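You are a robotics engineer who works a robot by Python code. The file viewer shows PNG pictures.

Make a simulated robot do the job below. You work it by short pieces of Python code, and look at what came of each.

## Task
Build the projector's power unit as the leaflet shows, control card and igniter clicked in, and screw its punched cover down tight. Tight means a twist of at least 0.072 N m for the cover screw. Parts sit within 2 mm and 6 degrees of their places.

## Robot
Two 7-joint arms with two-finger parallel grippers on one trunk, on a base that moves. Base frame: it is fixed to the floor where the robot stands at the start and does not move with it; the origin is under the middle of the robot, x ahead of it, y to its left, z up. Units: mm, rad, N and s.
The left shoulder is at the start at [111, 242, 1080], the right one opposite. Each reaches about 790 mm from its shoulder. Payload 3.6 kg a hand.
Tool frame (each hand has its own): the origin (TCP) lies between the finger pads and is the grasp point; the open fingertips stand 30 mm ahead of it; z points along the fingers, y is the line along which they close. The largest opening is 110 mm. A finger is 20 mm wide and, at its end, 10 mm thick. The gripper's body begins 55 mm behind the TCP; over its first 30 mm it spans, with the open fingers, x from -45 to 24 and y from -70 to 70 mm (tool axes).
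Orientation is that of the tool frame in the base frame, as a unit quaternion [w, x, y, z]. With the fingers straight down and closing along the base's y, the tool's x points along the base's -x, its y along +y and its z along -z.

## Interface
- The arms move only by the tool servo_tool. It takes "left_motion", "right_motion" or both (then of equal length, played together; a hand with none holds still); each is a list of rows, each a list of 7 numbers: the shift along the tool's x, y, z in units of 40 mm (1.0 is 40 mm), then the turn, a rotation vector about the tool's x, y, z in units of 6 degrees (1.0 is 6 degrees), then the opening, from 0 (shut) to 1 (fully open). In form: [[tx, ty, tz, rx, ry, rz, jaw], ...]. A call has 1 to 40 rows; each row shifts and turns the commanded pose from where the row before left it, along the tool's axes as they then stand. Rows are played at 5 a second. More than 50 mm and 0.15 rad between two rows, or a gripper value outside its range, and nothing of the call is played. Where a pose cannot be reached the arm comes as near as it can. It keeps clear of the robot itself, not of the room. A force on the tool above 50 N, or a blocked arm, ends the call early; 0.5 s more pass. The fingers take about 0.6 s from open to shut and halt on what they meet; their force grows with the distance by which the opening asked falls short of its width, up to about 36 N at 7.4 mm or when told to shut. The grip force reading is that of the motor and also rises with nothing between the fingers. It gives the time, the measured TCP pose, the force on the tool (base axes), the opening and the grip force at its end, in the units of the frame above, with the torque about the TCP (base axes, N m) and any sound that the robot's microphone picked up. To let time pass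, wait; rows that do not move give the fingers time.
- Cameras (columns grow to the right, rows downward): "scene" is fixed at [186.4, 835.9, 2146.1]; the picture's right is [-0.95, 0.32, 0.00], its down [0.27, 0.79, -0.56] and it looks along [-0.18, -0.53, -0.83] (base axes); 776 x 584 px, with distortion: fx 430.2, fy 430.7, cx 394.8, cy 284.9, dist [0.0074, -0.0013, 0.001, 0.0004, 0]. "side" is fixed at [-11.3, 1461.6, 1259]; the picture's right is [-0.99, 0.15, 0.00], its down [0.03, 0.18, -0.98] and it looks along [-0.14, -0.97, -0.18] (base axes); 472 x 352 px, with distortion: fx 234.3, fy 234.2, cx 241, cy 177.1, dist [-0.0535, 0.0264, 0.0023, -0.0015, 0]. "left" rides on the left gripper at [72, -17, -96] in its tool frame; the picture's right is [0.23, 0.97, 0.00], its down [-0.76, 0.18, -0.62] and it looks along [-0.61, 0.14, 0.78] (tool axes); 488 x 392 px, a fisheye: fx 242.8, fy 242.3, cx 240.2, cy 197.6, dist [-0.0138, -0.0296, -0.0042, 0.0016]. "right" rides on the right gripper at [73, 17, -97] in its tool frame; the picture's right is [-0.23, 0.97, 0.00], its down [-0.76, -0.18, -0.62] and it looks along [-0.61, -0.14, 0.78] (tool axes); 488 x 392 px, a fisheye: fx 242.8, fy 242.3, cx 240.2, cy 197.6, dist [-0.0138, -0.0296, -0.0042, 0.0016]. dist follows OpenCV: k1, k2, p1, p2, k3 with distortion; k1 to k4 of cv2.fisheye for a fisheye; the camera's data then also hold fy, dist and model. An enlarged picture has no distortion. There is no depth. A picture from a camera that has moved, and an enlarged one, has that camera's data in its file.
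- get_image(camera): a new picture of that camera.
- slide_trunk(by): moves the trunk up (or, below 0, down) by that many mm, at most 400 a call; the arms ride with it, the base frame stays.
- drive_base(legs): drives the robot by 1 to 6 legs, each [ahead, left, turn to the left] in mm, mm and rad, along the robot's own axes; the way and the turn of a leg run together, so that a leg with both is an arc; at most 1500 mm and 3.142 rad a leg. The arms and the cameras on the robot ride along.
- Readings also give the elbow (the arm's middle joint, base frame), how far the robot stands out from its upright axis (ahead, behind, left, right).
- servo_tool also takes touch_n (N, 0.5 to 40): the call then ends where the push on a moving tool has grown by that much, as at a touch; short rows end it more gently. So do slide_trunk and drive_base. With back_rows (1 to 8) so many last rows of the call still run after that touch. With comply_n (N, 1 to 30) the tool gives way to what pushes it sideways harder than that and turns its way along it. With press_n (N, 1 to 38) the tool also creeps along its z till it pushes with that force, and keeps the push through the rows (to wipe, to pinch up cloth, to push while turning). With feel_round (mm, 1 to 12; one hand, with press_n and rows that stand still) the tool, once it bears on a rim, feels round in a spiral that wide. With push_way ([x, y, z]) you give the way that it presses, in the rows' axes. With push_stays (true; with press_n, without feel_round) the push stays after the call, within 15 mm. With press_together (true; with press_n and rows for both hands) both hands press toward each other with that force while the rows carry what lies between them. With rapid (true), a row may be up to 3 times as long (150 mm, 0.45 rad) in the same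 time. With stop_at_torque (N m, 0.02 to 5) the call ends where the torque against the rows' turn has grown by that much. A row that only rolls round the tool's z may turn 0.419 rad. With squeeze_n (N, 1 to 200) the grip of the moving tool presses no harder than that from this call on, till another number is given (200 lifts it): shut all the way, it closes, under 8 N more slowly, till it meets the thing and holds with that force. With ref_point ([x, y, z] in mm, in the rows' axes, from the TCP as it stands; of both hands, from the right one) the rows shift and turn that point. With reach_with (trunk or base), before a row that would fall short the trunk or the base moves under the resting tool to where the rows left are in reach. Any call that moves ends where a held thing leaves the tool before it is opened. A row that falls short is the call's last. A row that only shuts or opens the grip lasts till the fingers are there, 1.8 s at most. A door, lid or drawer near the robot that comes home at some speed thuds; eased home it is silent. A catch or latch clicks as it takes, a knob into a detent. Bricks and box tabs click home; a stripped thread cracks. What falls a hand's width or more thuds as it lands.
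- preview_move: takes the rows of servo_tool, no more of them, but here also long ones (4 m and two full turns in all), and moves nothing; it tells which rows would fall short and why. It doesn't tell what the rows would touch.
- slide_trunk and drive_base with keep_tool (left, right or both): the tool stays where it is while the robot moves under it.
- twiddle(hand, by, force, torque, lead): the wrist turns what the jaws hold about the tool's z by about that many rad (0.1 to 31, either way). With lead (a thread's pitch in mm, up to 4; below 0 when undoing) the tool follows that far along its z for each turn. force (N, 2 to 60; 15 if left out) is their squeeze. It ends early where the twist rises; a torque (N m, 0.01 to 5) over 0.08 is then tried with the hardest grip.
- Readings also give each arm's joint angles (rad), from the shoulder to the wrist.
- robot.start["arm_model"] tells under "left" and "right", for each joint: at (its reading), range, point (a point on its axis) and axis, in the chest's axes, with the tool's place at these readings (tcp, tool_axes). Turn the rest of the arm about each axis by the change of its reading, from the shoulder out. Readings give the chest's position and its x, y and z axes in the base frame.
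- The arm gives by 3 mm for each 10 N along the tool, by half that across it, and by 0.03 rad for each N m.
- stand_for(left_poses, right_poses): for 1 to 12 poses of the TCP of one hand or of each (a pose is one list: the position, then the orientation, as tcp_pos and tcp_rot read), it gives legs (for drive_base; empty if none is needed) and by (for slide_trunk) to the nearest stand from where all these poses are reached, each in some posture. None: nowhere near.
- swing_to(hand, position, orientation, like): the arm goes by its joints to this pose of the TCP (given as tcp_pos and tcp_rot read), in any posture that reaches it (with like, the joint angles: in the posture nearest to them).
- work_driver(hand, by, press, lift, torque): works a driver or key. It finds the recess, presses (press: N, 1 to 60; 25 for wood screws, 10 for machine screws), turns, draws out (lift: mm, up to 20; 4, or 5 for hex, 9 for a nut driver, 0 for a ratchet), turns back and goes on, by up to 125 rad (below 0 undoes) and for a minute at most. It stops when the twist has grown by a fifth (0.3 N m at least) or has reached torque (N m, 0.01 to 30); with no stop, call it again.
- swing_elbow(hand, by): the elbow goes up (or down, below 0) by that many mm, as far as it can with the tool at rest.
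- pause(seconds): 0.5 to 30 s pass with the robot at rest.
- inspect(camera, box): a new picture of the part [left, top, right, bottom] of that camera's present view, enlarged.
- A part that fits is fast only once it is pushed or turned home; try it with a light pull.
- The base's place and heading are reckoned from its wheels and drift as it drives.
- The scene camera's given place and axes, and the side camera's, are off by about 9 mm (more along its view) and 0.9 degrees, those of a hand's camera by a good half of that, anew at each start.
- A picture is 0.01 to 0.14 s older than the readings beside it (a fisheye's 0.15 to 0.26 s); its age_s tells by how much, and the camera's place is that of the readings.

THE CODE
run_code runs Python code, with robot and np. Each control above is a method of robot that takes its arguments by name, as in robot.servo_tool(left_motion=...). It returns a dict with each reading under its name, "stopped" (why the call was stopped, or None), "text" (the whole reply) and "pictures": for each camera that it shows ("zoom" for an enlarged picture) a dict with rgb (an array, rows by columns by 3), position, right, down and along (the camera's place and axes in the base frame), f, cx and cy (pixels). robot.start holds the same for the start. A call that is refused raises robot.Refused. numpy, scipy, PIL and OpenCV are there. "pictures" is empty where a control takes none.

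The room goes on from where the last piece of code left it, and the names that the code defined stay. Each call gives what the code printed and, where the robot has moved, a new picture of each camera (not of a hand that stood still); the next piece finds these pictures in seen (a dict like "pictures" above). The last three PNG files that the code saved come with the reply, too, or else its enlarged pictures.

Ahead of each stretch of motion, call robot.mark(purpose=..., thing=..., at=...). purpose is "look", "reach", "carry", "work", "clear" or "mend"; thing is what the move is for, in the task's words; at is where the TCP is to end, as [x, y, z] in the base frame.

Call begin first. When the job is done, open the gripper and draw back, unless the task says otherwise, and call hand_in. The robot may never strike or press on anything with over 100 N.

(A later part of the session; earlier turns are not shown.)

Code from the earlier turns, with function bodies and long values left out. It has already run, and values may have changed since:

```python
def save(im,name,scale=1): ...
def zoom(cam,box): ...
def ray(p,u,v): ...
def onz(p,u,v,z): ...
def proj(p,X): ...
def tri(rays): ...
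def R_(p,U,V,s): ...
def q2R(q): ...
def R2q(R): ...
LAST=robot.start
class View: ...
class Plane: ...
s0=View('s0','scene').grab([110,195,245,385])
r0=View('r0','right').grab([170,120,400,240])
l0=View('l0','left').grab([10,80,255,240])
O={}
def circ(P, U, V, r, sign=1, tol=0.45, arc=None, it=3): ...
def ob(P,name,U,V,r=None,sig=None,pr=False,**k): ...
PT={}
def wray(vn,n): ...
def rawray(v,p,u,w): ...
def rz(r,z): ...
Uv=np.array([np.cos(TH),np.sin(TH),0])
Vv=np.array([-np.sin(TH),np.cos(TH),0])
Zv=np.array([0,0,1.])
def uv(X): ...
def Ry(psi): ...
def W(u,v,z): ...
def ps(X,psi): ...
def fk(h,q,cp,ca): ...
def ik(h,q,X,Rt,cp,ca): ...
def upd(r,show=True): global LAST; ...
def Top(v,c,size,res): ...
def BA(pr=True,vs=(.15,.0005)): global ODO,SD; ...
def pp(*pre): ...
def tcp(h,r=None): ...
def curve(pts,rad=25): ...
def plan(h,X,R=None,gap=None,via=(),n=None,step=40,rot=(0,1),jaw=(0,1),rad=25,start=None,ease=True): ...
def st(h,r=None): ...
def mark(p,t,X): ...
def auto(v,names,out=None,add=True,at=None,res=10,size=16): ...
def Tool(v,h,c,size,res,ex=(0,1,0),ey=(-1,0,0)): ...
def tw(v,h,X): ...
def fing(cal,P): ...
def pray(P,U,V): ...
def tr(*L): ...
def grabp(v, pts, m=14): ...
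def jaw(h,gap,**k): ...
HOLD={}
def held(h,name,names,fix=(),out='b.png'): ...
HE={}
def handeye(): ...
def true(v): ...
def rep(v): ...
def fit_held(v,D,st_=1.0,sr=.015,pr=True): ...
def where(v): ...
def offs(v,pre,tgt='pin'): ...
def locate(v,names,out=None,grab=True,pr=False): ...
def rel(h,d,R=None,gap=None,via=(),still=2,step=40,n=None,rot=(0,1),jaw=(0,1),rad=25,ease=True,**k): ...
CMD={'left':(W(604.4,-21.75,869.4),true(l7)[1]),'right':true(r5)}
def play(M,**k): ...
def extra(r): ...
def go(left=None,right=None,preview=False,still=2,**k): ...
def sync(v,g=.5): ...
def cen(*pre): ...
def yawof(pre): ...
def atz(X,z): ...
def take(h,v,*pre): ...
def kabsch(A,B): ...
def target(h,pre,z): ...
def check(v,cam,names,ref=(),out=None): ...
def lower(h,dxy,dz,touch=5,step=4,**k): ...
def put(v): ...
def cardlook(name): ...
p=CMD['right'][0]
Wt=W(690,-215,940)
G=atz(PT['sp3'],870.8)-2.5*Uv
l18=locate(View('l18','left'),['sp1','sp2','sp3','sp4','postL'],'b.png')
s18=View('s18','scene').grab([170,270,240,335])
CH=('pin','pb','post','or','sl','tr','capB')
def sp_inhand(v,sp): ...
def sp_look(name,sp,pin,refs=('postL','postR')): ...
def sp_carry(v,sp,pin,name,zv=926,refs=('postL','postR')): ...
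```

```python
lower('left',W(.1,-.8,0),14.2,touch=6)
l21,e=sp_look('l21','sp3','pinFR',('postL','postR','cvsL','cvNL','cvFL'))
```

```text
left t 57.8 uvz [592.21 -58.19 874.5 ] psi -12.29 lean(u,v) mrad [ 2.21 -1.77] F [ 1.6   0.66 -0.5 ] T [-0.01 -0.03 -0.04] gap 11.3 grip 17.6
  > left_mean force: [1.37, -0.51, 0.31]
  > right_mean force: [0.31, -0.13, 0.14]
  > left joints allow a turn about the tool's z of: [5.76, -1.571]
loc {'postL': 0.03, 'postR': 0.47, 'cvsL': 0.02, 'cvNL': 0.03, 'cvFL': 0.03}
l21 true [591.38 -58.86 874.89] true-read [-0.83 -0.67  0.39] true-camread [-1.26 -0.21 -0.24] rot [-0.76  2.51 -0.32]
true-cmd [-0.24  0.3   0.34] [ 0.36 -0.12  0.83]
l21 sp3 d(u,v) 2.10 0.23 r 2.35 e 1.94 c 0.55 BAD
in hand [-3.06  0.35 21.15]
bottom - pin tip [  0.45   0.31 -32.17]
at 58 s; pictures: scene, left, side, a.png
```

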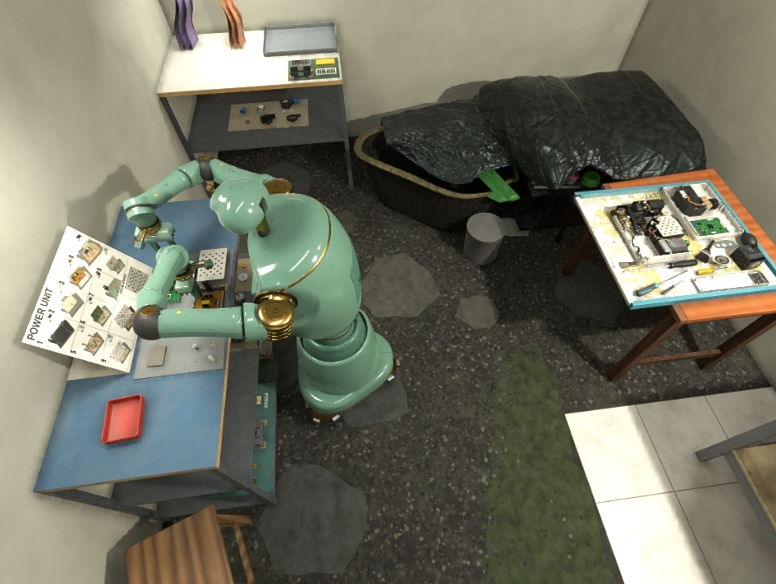

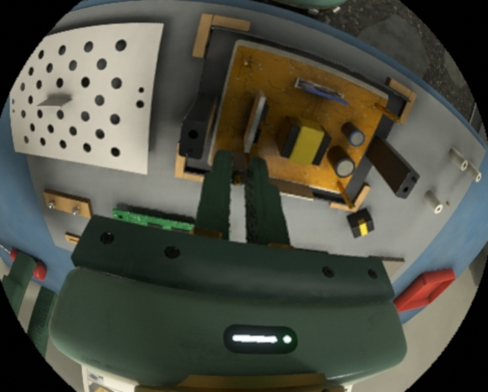

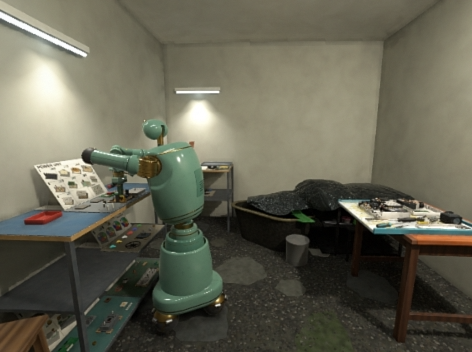

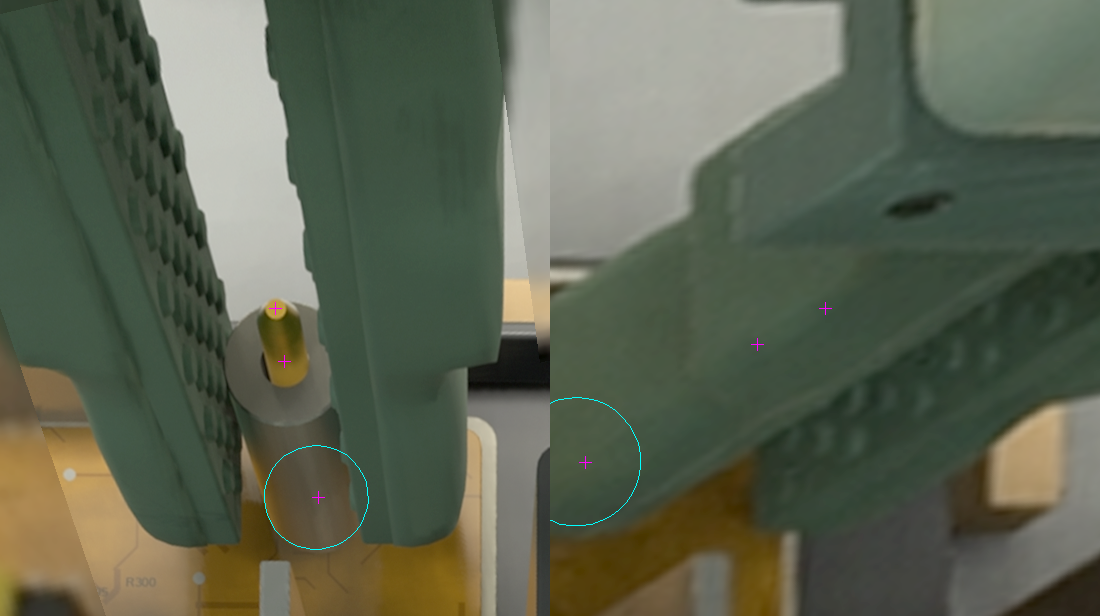

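```python
def sp_reach(sp,name,refs,off=0):
    p=CMD['left'][0];G=atz(PT[sp],870.8)-off*Uv
    mark('clear','spacer',atz(p,925))
    jaw('left',19)
    mark('reach','spacer',G)
    go(left=dict(X=G,R=-12.35,gap=26,via=[atz(p,925),atz(G,925)],rad=28,step=36,jaw=(.2,.7)))
    v=locate(View(name,'left'),refs);sync(v);e=uv(true(v)[0]-G);print(e);assert np.abs(e).max()<2.5;return v
l22=sp_reach('sp4','l22',['sp1','sp2','sp4','postL'])
RF=('postL','postR','cvsL','cvNL','cvFL')
l23,e=sp_carry(l22,'sp4','pinNR','l23',zv=936,refs=RF)
```

```text
left t 58.4 uvz [591.72 -58.3  874.9 ] psi -12.29 lean(u,v) mrad [ 0.22 -1.99] F [ 0.98  0.21 -0.1 ] T [-0.02 -0.01 -0.01] gap 19.0 grip 0.0
  > left_mean force: [0.37, -0.24, 0.04]
  > right_mean force: [0.09, 0.01, -0.04]
  > left joints allow a turn about the tool's z of: [5.76, -1.571]
left t 61.6 uvz [525.8  193.11 871.2 ] psi -12.29 lean(u,v) mrad [-6.4   3.32] F [-0.23 -0.36  0.1 ] T [-0.03  0.03  0.01] gap 25.7 grip 0.0
  > left_mean force: [0.01, -0.08, 0.26]
  > right_mean force: [0.1, -0.46, 0.37]
  > left joints allow a turn about the tool's z of: [5.585, -1.222]
loc {'sp1': 0.07, 'sp2': 0.06, 'sp4': 0.06, 'postL': 0.07}
l22 true [525.09 192.47 871.42] true-read [-0.71 -0.64  0.22] true-camread [0.11 0.75 0.03] rot [-0.79 -0.11  0.6 ]
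true-cmd [-0.4   0.61  0.62] [2.54 6.29 1.68]
[-0.4   0.61  0.62]
left t 63.3 uvz [525.74 192.9  870.7 ] psi -12.29 lean(u,v) mrad [-4.63  5.53] F [ 0.65 -0.16  0.  ] T [-0.    0.02  0.01] gap 10.9 grip 17.6
  > left_mean force: [-0.23, -0.03, 0.01]
  > right_mean force: [-0.03, -0.03, -0.04]
  > left joints allow a turn about the tool's z of: [5.585, -1.222]
left t 67.0 uvz [523.87 -69.63 914.3 ] psi -12.29 lean(u,v) mrad [-4.63  5.53] F [-0.4   0.42  0.3 ] T [0.02 0.01 0.01] gap 10.9 grip 17.8
  > left_mean force: [0.37, -0.06, -0.35]
  > right_mean force: [0.09, -0.06, -0.04]
  > left joints allow a turn about the tool's z of: [6.109, -1.571]
loc {'postL': 0.02, 'cvsL': 0.02, 'cvNL': 0.01, 'cvFL': 0.01}
l23 true [523.07 -69.64 913.75] true-read [-0.8  -0.01 -0.55] true-camread [-0.42 -0.94 -0.91] rot [-2.12 -0.65 -0.91]
true-cmd [-0.33  0.43 -0.36] [3.41 3.98 0.17]
l23 sp4 d(u,v) 0.51 0.06 r 2.33 e 0.13 c 0.90 
in hand [-1.05  0.06 22.2 ]
bottom - pin tip [0.   0.65 5.64]
at 67 s; pictures: scene, left, side, a.png
```

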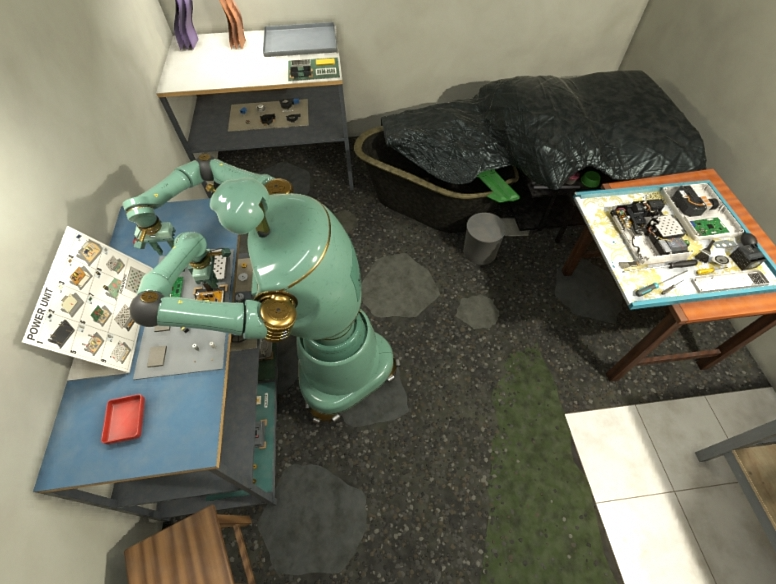

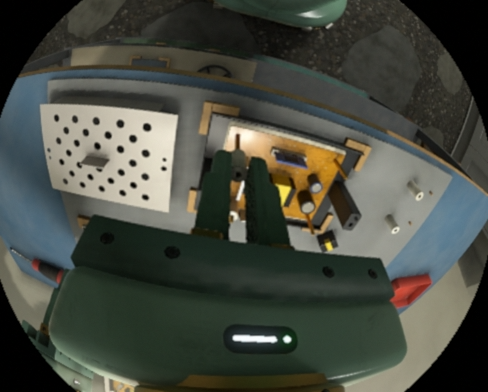

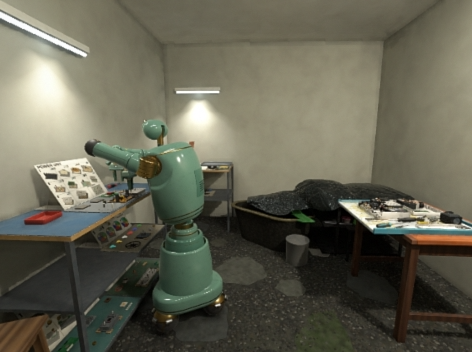

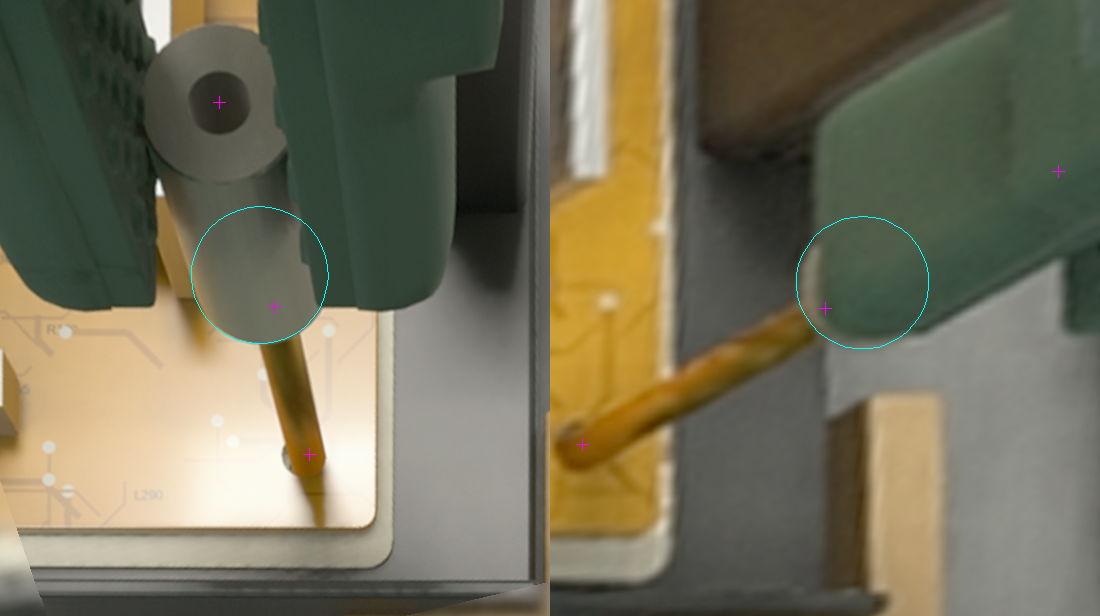

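```python
lower('left',W(-.1,-.5,0),37.8,touch=7)
l24,e=sp_look('l24','sp4','pinNR',RF)
import shutil;shutil.copy('a.png','b.png')
if e[2]<-30.3:
    l25=sp_reach('sp1','l25',['sp1','sp2','postL'],off=.5)
    l26,e=sp_carry(l25,'sp1','pinFL','l26',zv=926,refs=('postL','postR','sp2','cvsL'))
```

```text
left t 69.6 uvz [521.9  -70.88 877.  ] psi -12.29 lean(u,v) mrad [-2.64  5.75] F [ 0.36 -0.23  3.4 ] T [0.02 0.01 0.02] gap 10.9 grip 17.4
  > left_mean force: [0.36, 0.01, 2.35]
  > right_mean force: [-0.24, 0.33, -0.21]
  > left joints allow a turn about the tool's z of: [5.934, -1.571]
loc {'cvsL': 0.02, 'cvNL': 0.02}
l24 true [522.02 -70.02 877.01] true-read [0.13 0.86 0.01] true-camread [-0.14 -0.8  -0.2 ] rot [-2.   -1.55 -0.64]
true-cmd [-1.11  0.34  0.88] [ 2.05 -0.9   0.36]
l24 sp4 d(u,v) 2.33 0.38 r 2.30 e 1.49 c 0.60 BAD
in hand [-1.05  0.06 22.2 ]
bottom - pin tip [ -0.92   0.29 -31.1 ]
left t 70.3 uvz [522.77 -70.69 875.7 ] psi -12.29 lean(u,v) mrad [-2.64  5.75] F [ 0.34 -0.13  0.  ] T [-0.01 -0.   -0.02] gap 19.3 grip 0.1
  > left_mean force: [0.26, 0.26, 0.96]
  > right_mean force: [0.11, 0.08, 0.09]
  > left joints allow a turn about the tool's z of: [5.934, -1.571]
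left t 73.8 uvz [581.3  146.03 870.8 ] psi -12.40 lean(u,v) mrad [ 0.43 -3.98] F [ 0.04 -0.2   0.3 ] T [0.02 0.01 0.01] gap 25.0 grip 0.0
  > left_mean force: [0.06, 0.0, -0.12]
  > right_mean force: [-0.31, 0.16, 0.02]
  > left joints allow a turn about the tool's z of: [5.585, -1.396]
loc {'sp1': 0.06, 'sp2': 0.07, 'postL': 0.06}
l25 true [579.52 144.56 869.4 ] true-read [-1.79 -1.47 -1.4 ] true-camread [-1.29  1.37 -3.17] rot [-1.04  1.54  1.37]
true-cmd [-0.55  0.65 -1.4 ] [-5.02  1.1   0.47]
[-0.55  0.65 -1.4 ]
left t 75.1 uvz [581.04 146.28 870.6 ] psi -12.52 lean(u,v) mrad [ 4.62 -5.54] F [0.29 0.06 1.2 ] T [ 0.02 -0.04  0.  ] gap 11.2 grip 17.5
  > left_mean force: [0.08, 0.03, 0.58]
  > right_mean force: [-0.01, -0.27, -0.11]
  > left joints allow a turn about the tool's z of: [5.585, -1.396]
left t 77.5 uvz [594.24  25.7  913.9 ] psi -12.29 lean(u,v) mrad [ 0.22 -1.99] F [ 0.37 -0.74 -0.3 ] T [-0.01 -0.01 -0.06] gap 11.1 grip 17.5
  > left_mean force: [0.06, -0.13, -0.33]
  > right_mean force: [-0.13, -0.44, 0.01]
  > left joints allow a turn about the tool's z of: [5.76, -1.745]
loc {'postL': 0.0, 'postR': 0.29, 'sp2': 0.02, 'cvsL': 0.15}
l26 true [594.29  24.86 912.87] true-read [ 0.05 -0.84 -1.03] true-camread [1.04 0.12 0.58] rot [-0.05  7.82  0.67]
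true-cmd [1.39 0.92 0.79] [-2.03  7.6   1.76]
l26 sp1 d(u,v) -1.31 -0.11 r 2.29 e 0.19 c 0.86 
in hand [ 0.24 -0.11 20.18]
bottom - pin tip [-0.26  0.72  6.79]
at 78 s; pictures: scene, left, side, b.png, a.png
```

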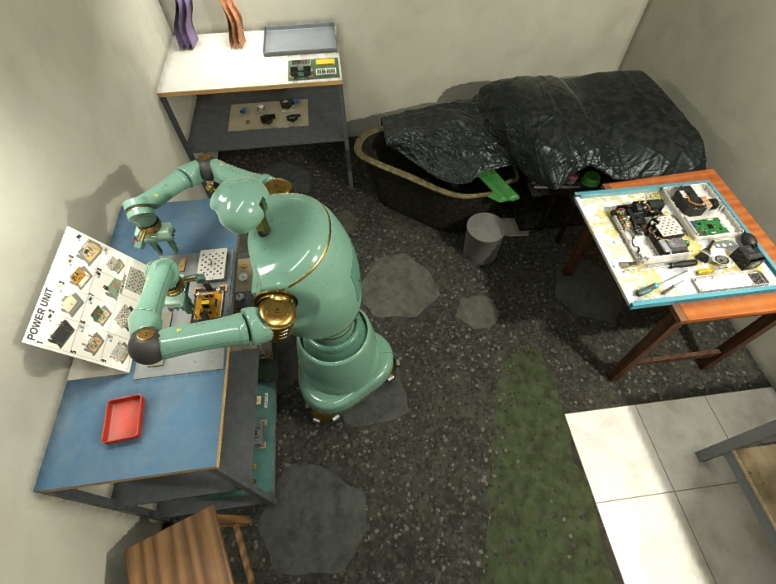

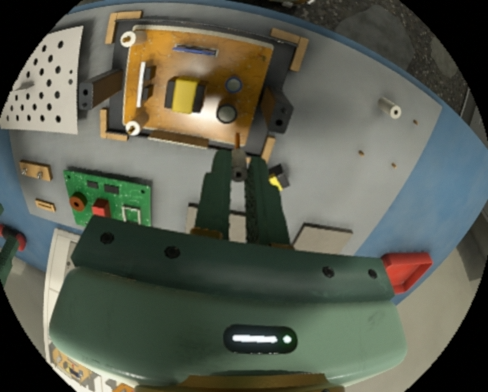

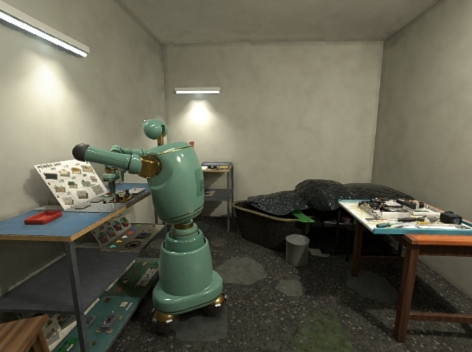

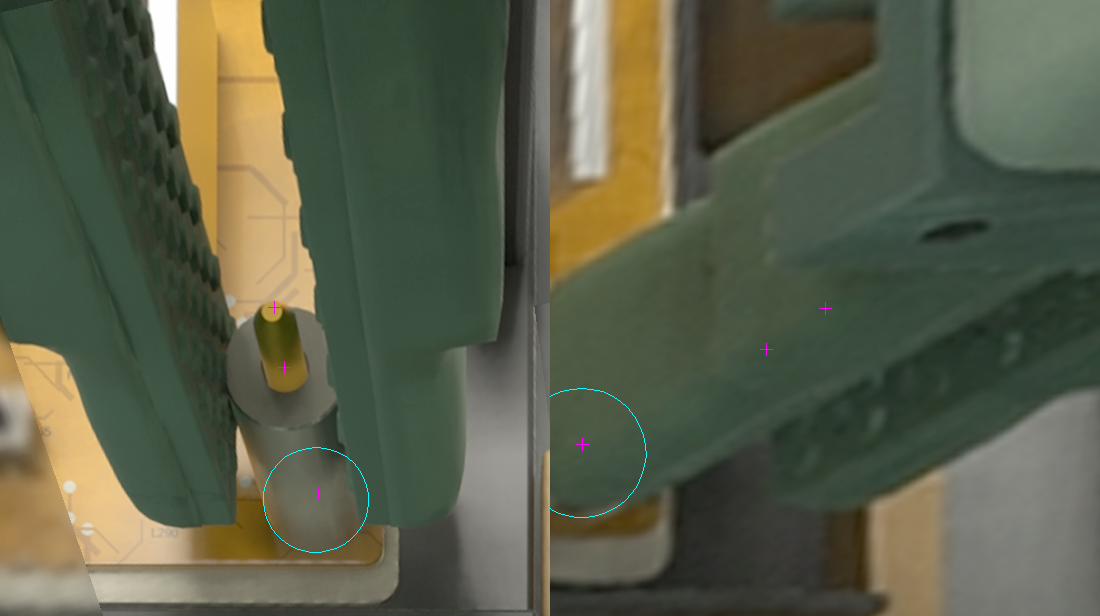

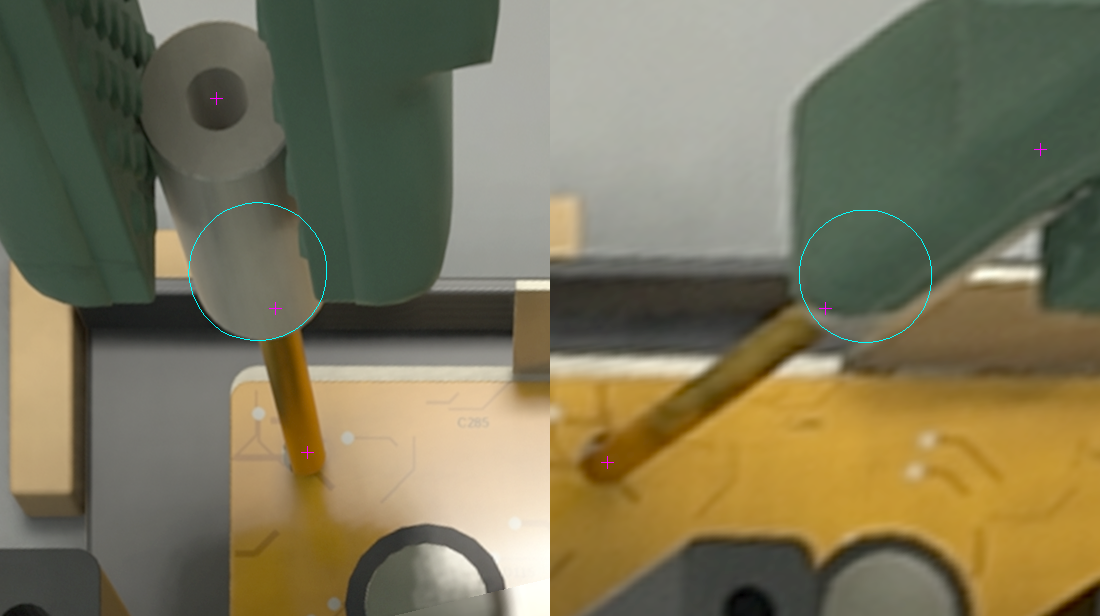

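```python
lower('left',W(-.1,-.6,0),38.2,touch=7)
l27,e=sp_look('l27','sp1','pinFL',('postL','postR','sp2','cvsL'))
shutil.copy('a.png','b.png')
if e[2]<-29.5:
    l28=sp_reach('sp2','l28',['sp2','postL','grNL'],off=0)
    l29,e=sp_carry(l28,'sp2','pinNL','l29',zv=926,refs=('postL','postR','cvsL','cvFL','grNR'))
```

```text
left t 80.4 uvz [594.24  23.86 876.2 ] psi -12.29 lean(u,v) mrad [-1.77 -2.21] F [-0.72 -0.46  2.3 ] T [0.02 0.   0.02] gap 11.1 grip 17.4
STOPPED stopped in row 12 (left hand): the force on the tool changed by as much as was asked; the commanded pose now lies on the row's line, as far along as the tool got
  > left_mean force: [-0.56, 0.43, 6.53]
  > right_mean force: [-0.55, -0.19, 0.6]
  > left joints allow a turn about the tool's z of: [5.76, -1.745]
  > stopped in row 12 (left hand): the force on the tool changed by as much as was asked; the commanded pose now lies on the row's line, as far along as the tool got
loc {'postL': 0.06, 'postR': 0.6, 'sp2': 0.02, 'cvsL': 0.09}
l27 true [593.59  23.84 876.21] true-read [-0.65 -0.02  0.01] true-camread [0.24 0.89 0.37] rot [-0.03 -0.59 -0.11]
true-cmd [-0.65 -0.02  0.01] [-0.03 -0.59 -0.11]
l27 sp1 d(u,v) 1.62 0.45 r 2.27 e 2.04 c 0.62 BAD
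in hand [ 0.24 -0.11 20.18]
bottom - pin tip [ -0.68  -0.32 -29.87]
left t 81.1 uvz [594.34  23.88 875.8 ] psi -12.29 lean(u,v) mrad [-1.77 -2.21] F [-0.03 -0.31  0.  ] T [0.04 0.02 0.  ] gap 19.1 grip 0.0
  > left_mean force: [-0.08, 0.17, 0.8]
  > right_mean force: [-0.21, 0.12, 0.11]
  > left joints allow a turn about the tool's z of: [5.76, -1.745]
left t 83.3 uvz [526.1  144.24 869.2 ] psi -12.29 lean(u,v) mrad [ 0.44 -3.98] F [ 0.01 -0.51  0.6 ] T [-0.02 -0.01  0.02] gap 24.7 grip 0.0
  > left_mean force: [0.11, -0.32, -0.09]
  > right_mean force: [0.15, 0.31, -0.13]
  > left joints allow a turn about the tool's z of: [5.76, -1.047]
loc {'sp2': 0.03, 'postL': 0.07, 'grNL': 0.03}
l28 true [526.02 144.05 869.63] true-read [-0.08 -0.19  0.43] true-camread [1.36 1.17 0.96] rot [-0.09 -0.62 -0.76]
true-cmd [ 0.48  0.23 -1.17] [-4.06 -1.05  0.32]
[ 0.48  0.23 -1.17]
left t 84.5 uvz [526.05 144.02 870.  ] psi -12.29 lean(u,v) mrad [-1.77 -2.21] F [-1.67  0.14  0.  ] T [ 0.01  0.   -0.02] gap 10.9 grip 18.7
  > left_mean force: [0.05, 0.08, 0.13]
  > right_mean force: [0.21, 0.01, 0.08]
  > left joints allow a turn about the tool's z of: [5.76, -1.047]
left t 86.8 uvz [523.82  22.81 911.6 ] psi -12.29 lean(u,v) mrad [-0.44  3.98] F [-0.16  0.27 -0.4 ] T [ 0.01 -0.01 -0.01] gap 10.9 grip 17.8
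  > left_mean force: [0.2, -0.03, -0.26]
  > right_mean force: [-0.15, 0.15, 0.1]
  > left joints allow a turn about the tool's z of: [5.934, -1.745]
loc {'postR': 0.16, 'cvsL': 0.08, 'cvFL': 0.1, 'grNR': 0.01}
l29 true [522.87  24.24 912.92] true-read [-0.95  1.43  1.32] true-camread [-0.36  1.6   1.88] rot [-0.16  2.73 -4.12]
true-cmd [-1.48  0.22  0.57] [ 3.82  3.15 -3.04]
l29 sp2 d(u,v) 1.10 0.14 r 2.35 e 0.11 c 0.88 
in hand [-0.6   0.14 20.43]
bottom - pin tip [-0.52  0.54  6.57]
at 87 s; pictures: scene, left, side, b.png, a.png
```

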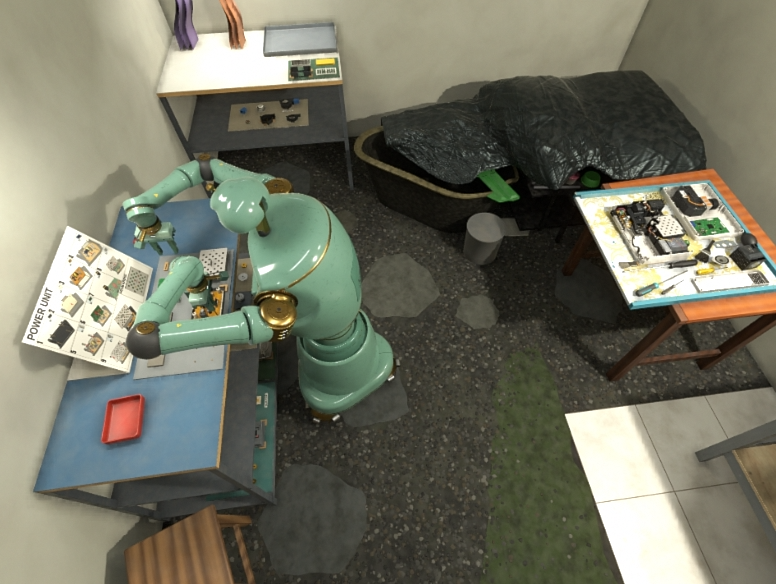

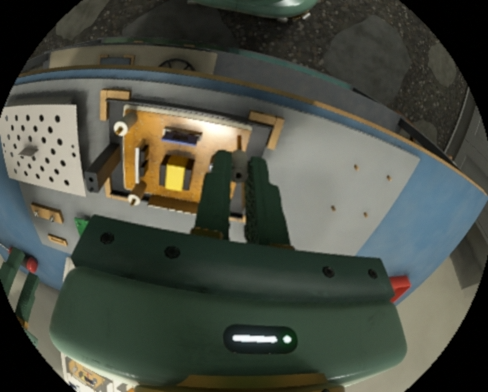

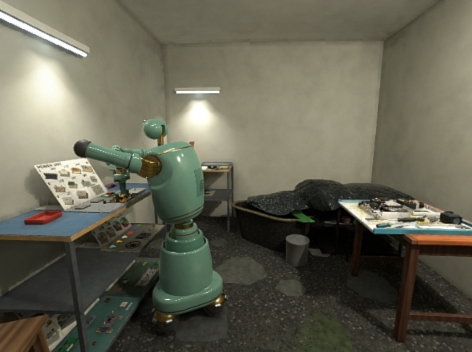

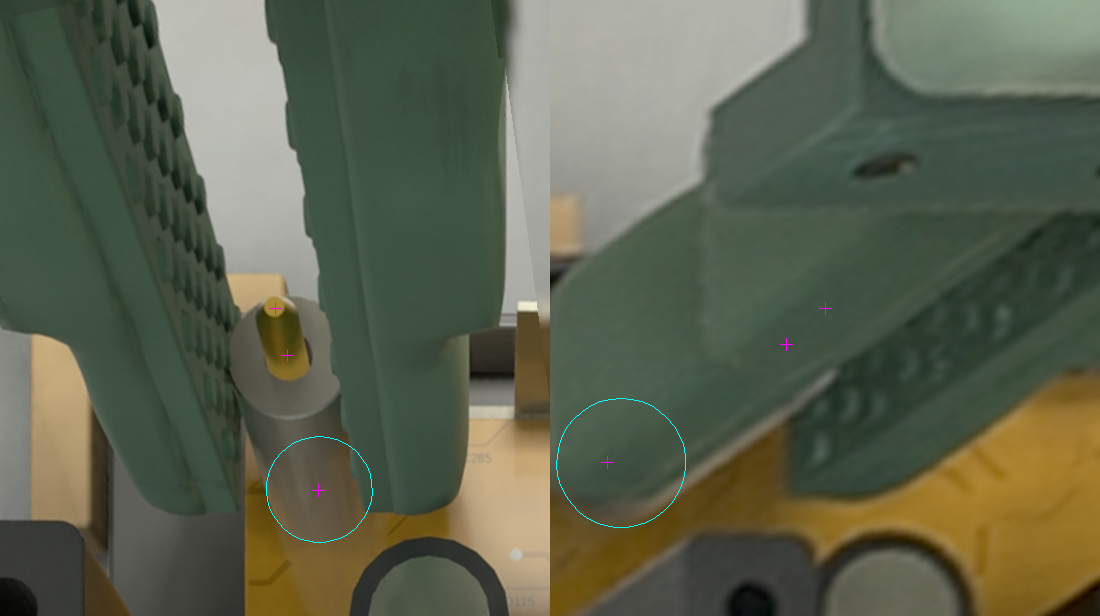

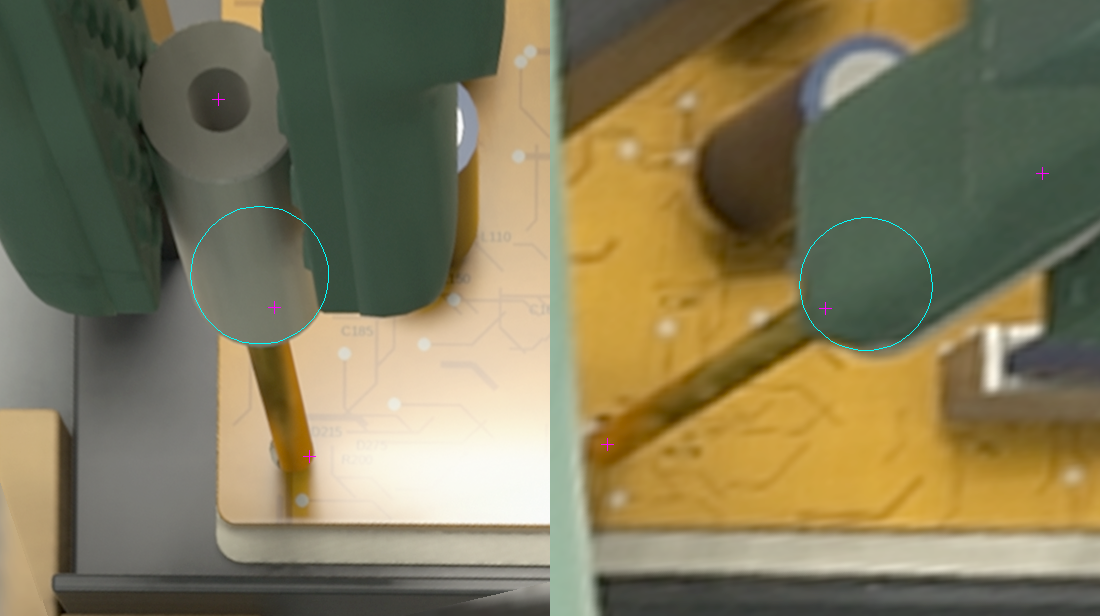

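```python
lower('left',W(.9,.6,0),37.6,touch=7)
l30,e=sp_look('l30','sp2','pinNL',('postL','postR','cvsL','cvFL','grNR'))
pp('ig','red','gr')
# red block and socket, from views already taken
ims=[]
for v in(s0,r0,l0):
    O['g'+v.name]=Top(v,W(706,-92,841),(70,60),7);ims.append(O['g'+v.name].show(None))
save(np.hstack(ims),'b.png')
```

```text
left t 89.4 uvz [524.33  23.75 874.9 ] psi -12.29 lean(u,v) mrad [-2.21  1.77] F [-2.81 -3.07  0.5 ] T [-0.1   0.1  -0.03] gap 10.9 grip 18.0
  > left_mean force: [-2.62, -2.25, 1.2]
  > right_mean force: [-0.35, 0.45, -0.07]
  > left joints allow a turn about the tool's z of: [5.934, -1.745]
loc {'postR': 0.11, 'cvsL': 0.07, 'cvFL': 0.09, 'grNR': 0.01}
l30 true [523.89  25.89 876.08] true-read [-0.44  2.14  1.18] true-camread [-0.32  1.26  1.01] rot [-0.27  1.14 -4.42]
true-cmd [-0.62  1.16  1.05] [-0.4   1.77 -1.81]
l30 sp2 d(u,v) 1.22 0.15 r 2.35 e 1.46 c 0.64 BAD
in hand [-0.6   0.14 20.43]
bottom - pin tip [  0.5    2.08 -30.26]
grFL [740.88 -56.12 834.8 ] [0.44 0.44 0.4 ]
grFR [ 741.01 -138.97  834.82] [0.49 0.44 0.4 ]
grNL [670.86 -56.12 834.82] [0.42 0.39 0.39]
grNR [ 670.88 -150.07  834.84] [0.47 0.39 0.39]
ig1 [626.04  80.16 843.08] [0.43 0.42 0.4 ]
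ig2 [614.64  69.35 843.1 ] [0.43 0.42 0.4 ]
ig3 [640.09  64.79 843.07] [0.43 0.43 0.4 ]
ig4 [628.87  53.94 843.09] [0.43 0.42 0.4 ]
redFL [719.53 -97.35 851.65] [0.99 0.83 1.12]
redFR [ 721.03 -112.56  850.37] [1.   0.86 1.14]
redNL [691.21 -98.1  850.6 ] [0.97 0.83 1.15]
redNR [ 692.1  -113.32  850.02] [0.98 0.86 1.17]
at 89 s; pictures: scene, left, side, a.png, b.png
```

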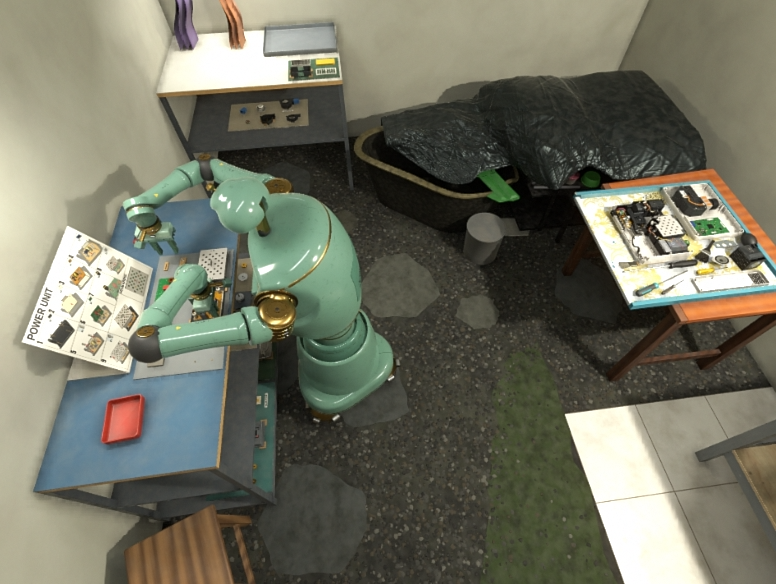

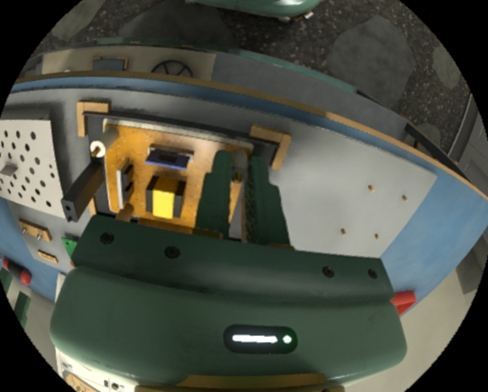

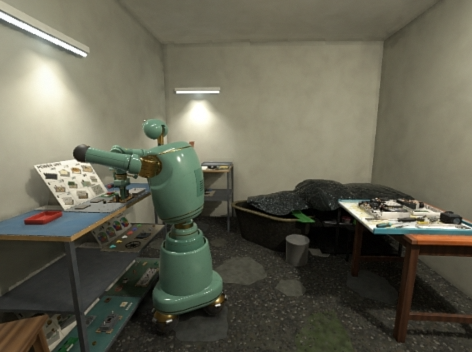

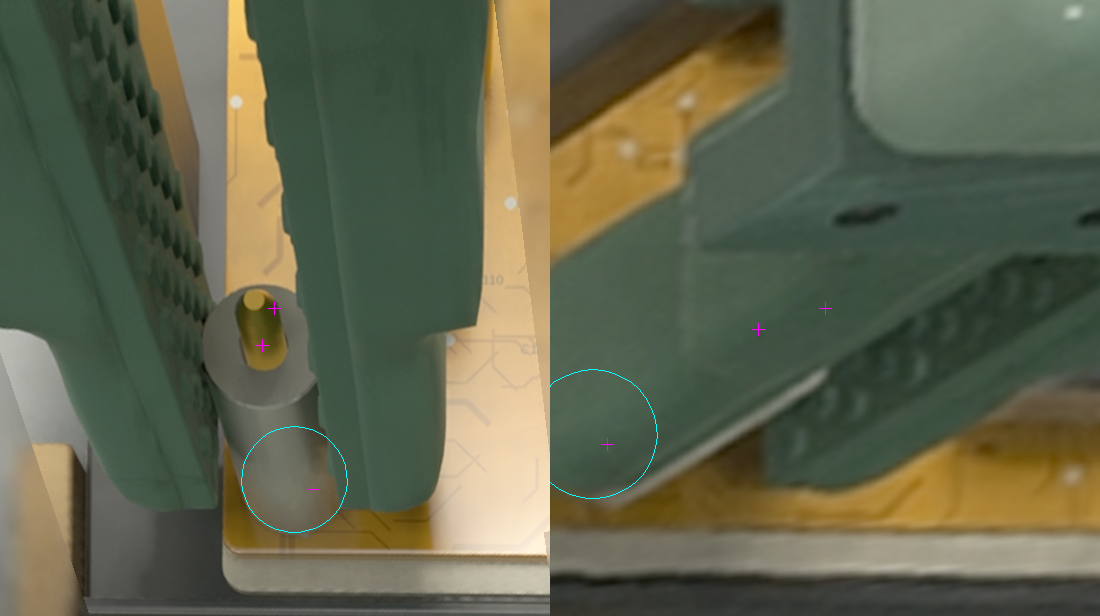

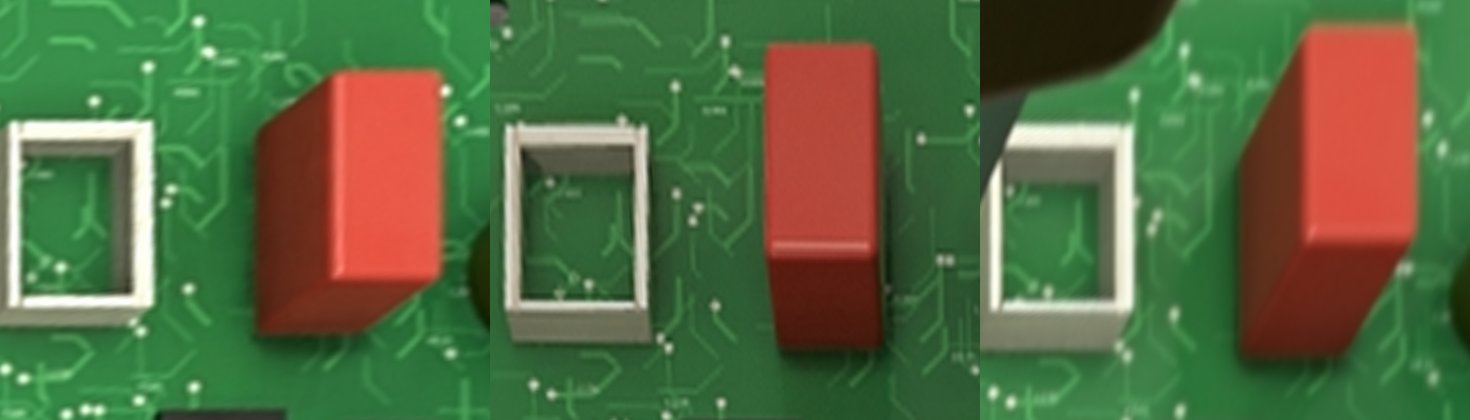

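```python
X,e=tri([pray(O['gs0'],388,174),pray(O['gr0'],331,145),pray(O['gl0'],380,131)]);print('red',uv(X),e);PT['redC']=X
for n,a,b in(('skFL',(8,121),(15,126)),('skFR',(154,121),(158,126)),('skNL',(8,308),(15,310)),('skNR',(154,308),(158,310))):
    PT[n],e=tri([pray(O['gs0'],*a),pray(O['gr0'],*b)]);print(n,uv(PT[n]),e)
d=uv(PT['ig3']+PT['ig4']-PT['ig1']-PT['ig2']);yi=np.degrees(np.arctan2(d[1],d[0]));print(yi)
p=CMD['left'][0];Wl=W(640,185,930);G=atz(PT['redC'],869.5)
mark('clear','spacer',Wl)
jaw('left',19)
mark('reach','green board',G)
go(left=dict(X=Wl,R=-12.4+yi,gap=30,via=[atz(p,930)],rad=25,step=36,jaw=(.3,.9),rot=(.25,1)),right=dict(X=G,R=-102.4,gap=45,via=[atz(G,915)],rad=25,step=30),still=3)
r31=locate(View('r31','right'),['grFL','grNL','grFR','grNR','coil','postL','postR'],'b.png');sync(r31);print(uv(true(r31)[0]-G))
r31.grabw([W(u,v,838) for u in(690,722) for v in(-55,-115)])
O['r31']=Top(r31,W(706,-92,841),(100,90),8);O['r31'].show('a.png',pts=[PT[n] for n in PT if n[:2] in('sk','gr')]+[PT['redC'],true(r31)[0]-19*Zv],gamma=.7);
l31=View('l31','left');grabp(l31,[PT[n] for n in PT if n[:3] in('pin','pos')]+[cen('ig')])
s31=View('s31','scene').grab([170,270,240,335]);ims=[]
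for v in(s31,l31):
    O[v.name]=Top(v,W(558,-22,862),(170,110),6);ims.append(O[v.name].show(None,pts=[PT[n] for n in PT if n[:3] in('pin','pos')]))
save(np.vstack(ims),'c.png')
```

```text
red [ 705.97 -105.13  850.71] [0.13842619591461092, 0.1216804546397273, 0.1856129533747547]
skFL [719.28 -58.92 839.78] [0.09481719992342942, 0.09481719992338782]
skFR [719.01 -79.48 840.15] [0.15865117090844064, 0.1586511709087003]
skNL [692.61 -58.92 839.93] [0.04413251112548844, 0.04413251112536194]
skNR [692.34 -79.47 840.32] [0.01687919455342962, 0.016879194553590472]
-47.413807742550425
left t 90.1 uvz [525.88  25.11 874.2 ] psi -12.29 lean(u,v) mrad [-2.21  1.77] F [-0.64 -0.35 -0.2 ] T [-0.02 -0.01  0.04] gap 19.1 grip 0.0
  > left_mean force: [-0.95, -0.66, 0.43]
  > right_mean force: [0.12, -0.37, -0.2]
  > left joints allow a turn about the tool's z of: [5.934, -1.745]
left t 93.0 uvz [639.86 185.63 928.9 ] psi -59.90 lean(u,v) mrad [0. 0.] F [-0.06  0.29  0.6 ] T [-0.03  0.   -0.01] gap 29.5 grip 0.0
right t 93.0 uvz [ 706.55 -104.62  871.3 ] psi -102.09 lean(u,v) mrad [-1.87  4.06] F [-0.77  0.24  0.2 ] T [ 0.03 -0.03  0.01] gap 43.7 grip 0.0
  > left_mean force: [-0.04, 0.14, -0.54]
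  > right_mean force: [0.09, 0.05, 0.11]
  > left joints allow a turn about the tool's z of: [4.538, -2.618]
  > right joints allow a turn about the tool's z of: [4.363, -2.094]
loc {'grFL': 0.04, 'grNL': 0.07, 'coil': 0.05, 'postR': 0.06}
r31 true [ 706.38 -104.8   871.64] true-read [-0.17 -0.18  0.34] true-camread [-1.74  0.61 -0.6 ] rot [ 0.41 -3.08 -4.4 ]
true-cmd [0.41 0.33 2.14] [ 4.47 -1.23  1.02]
[0.41 0.33 2.14]
at 93 s; pictures: scene, right, left, side, b.png, a.png, c.png
```

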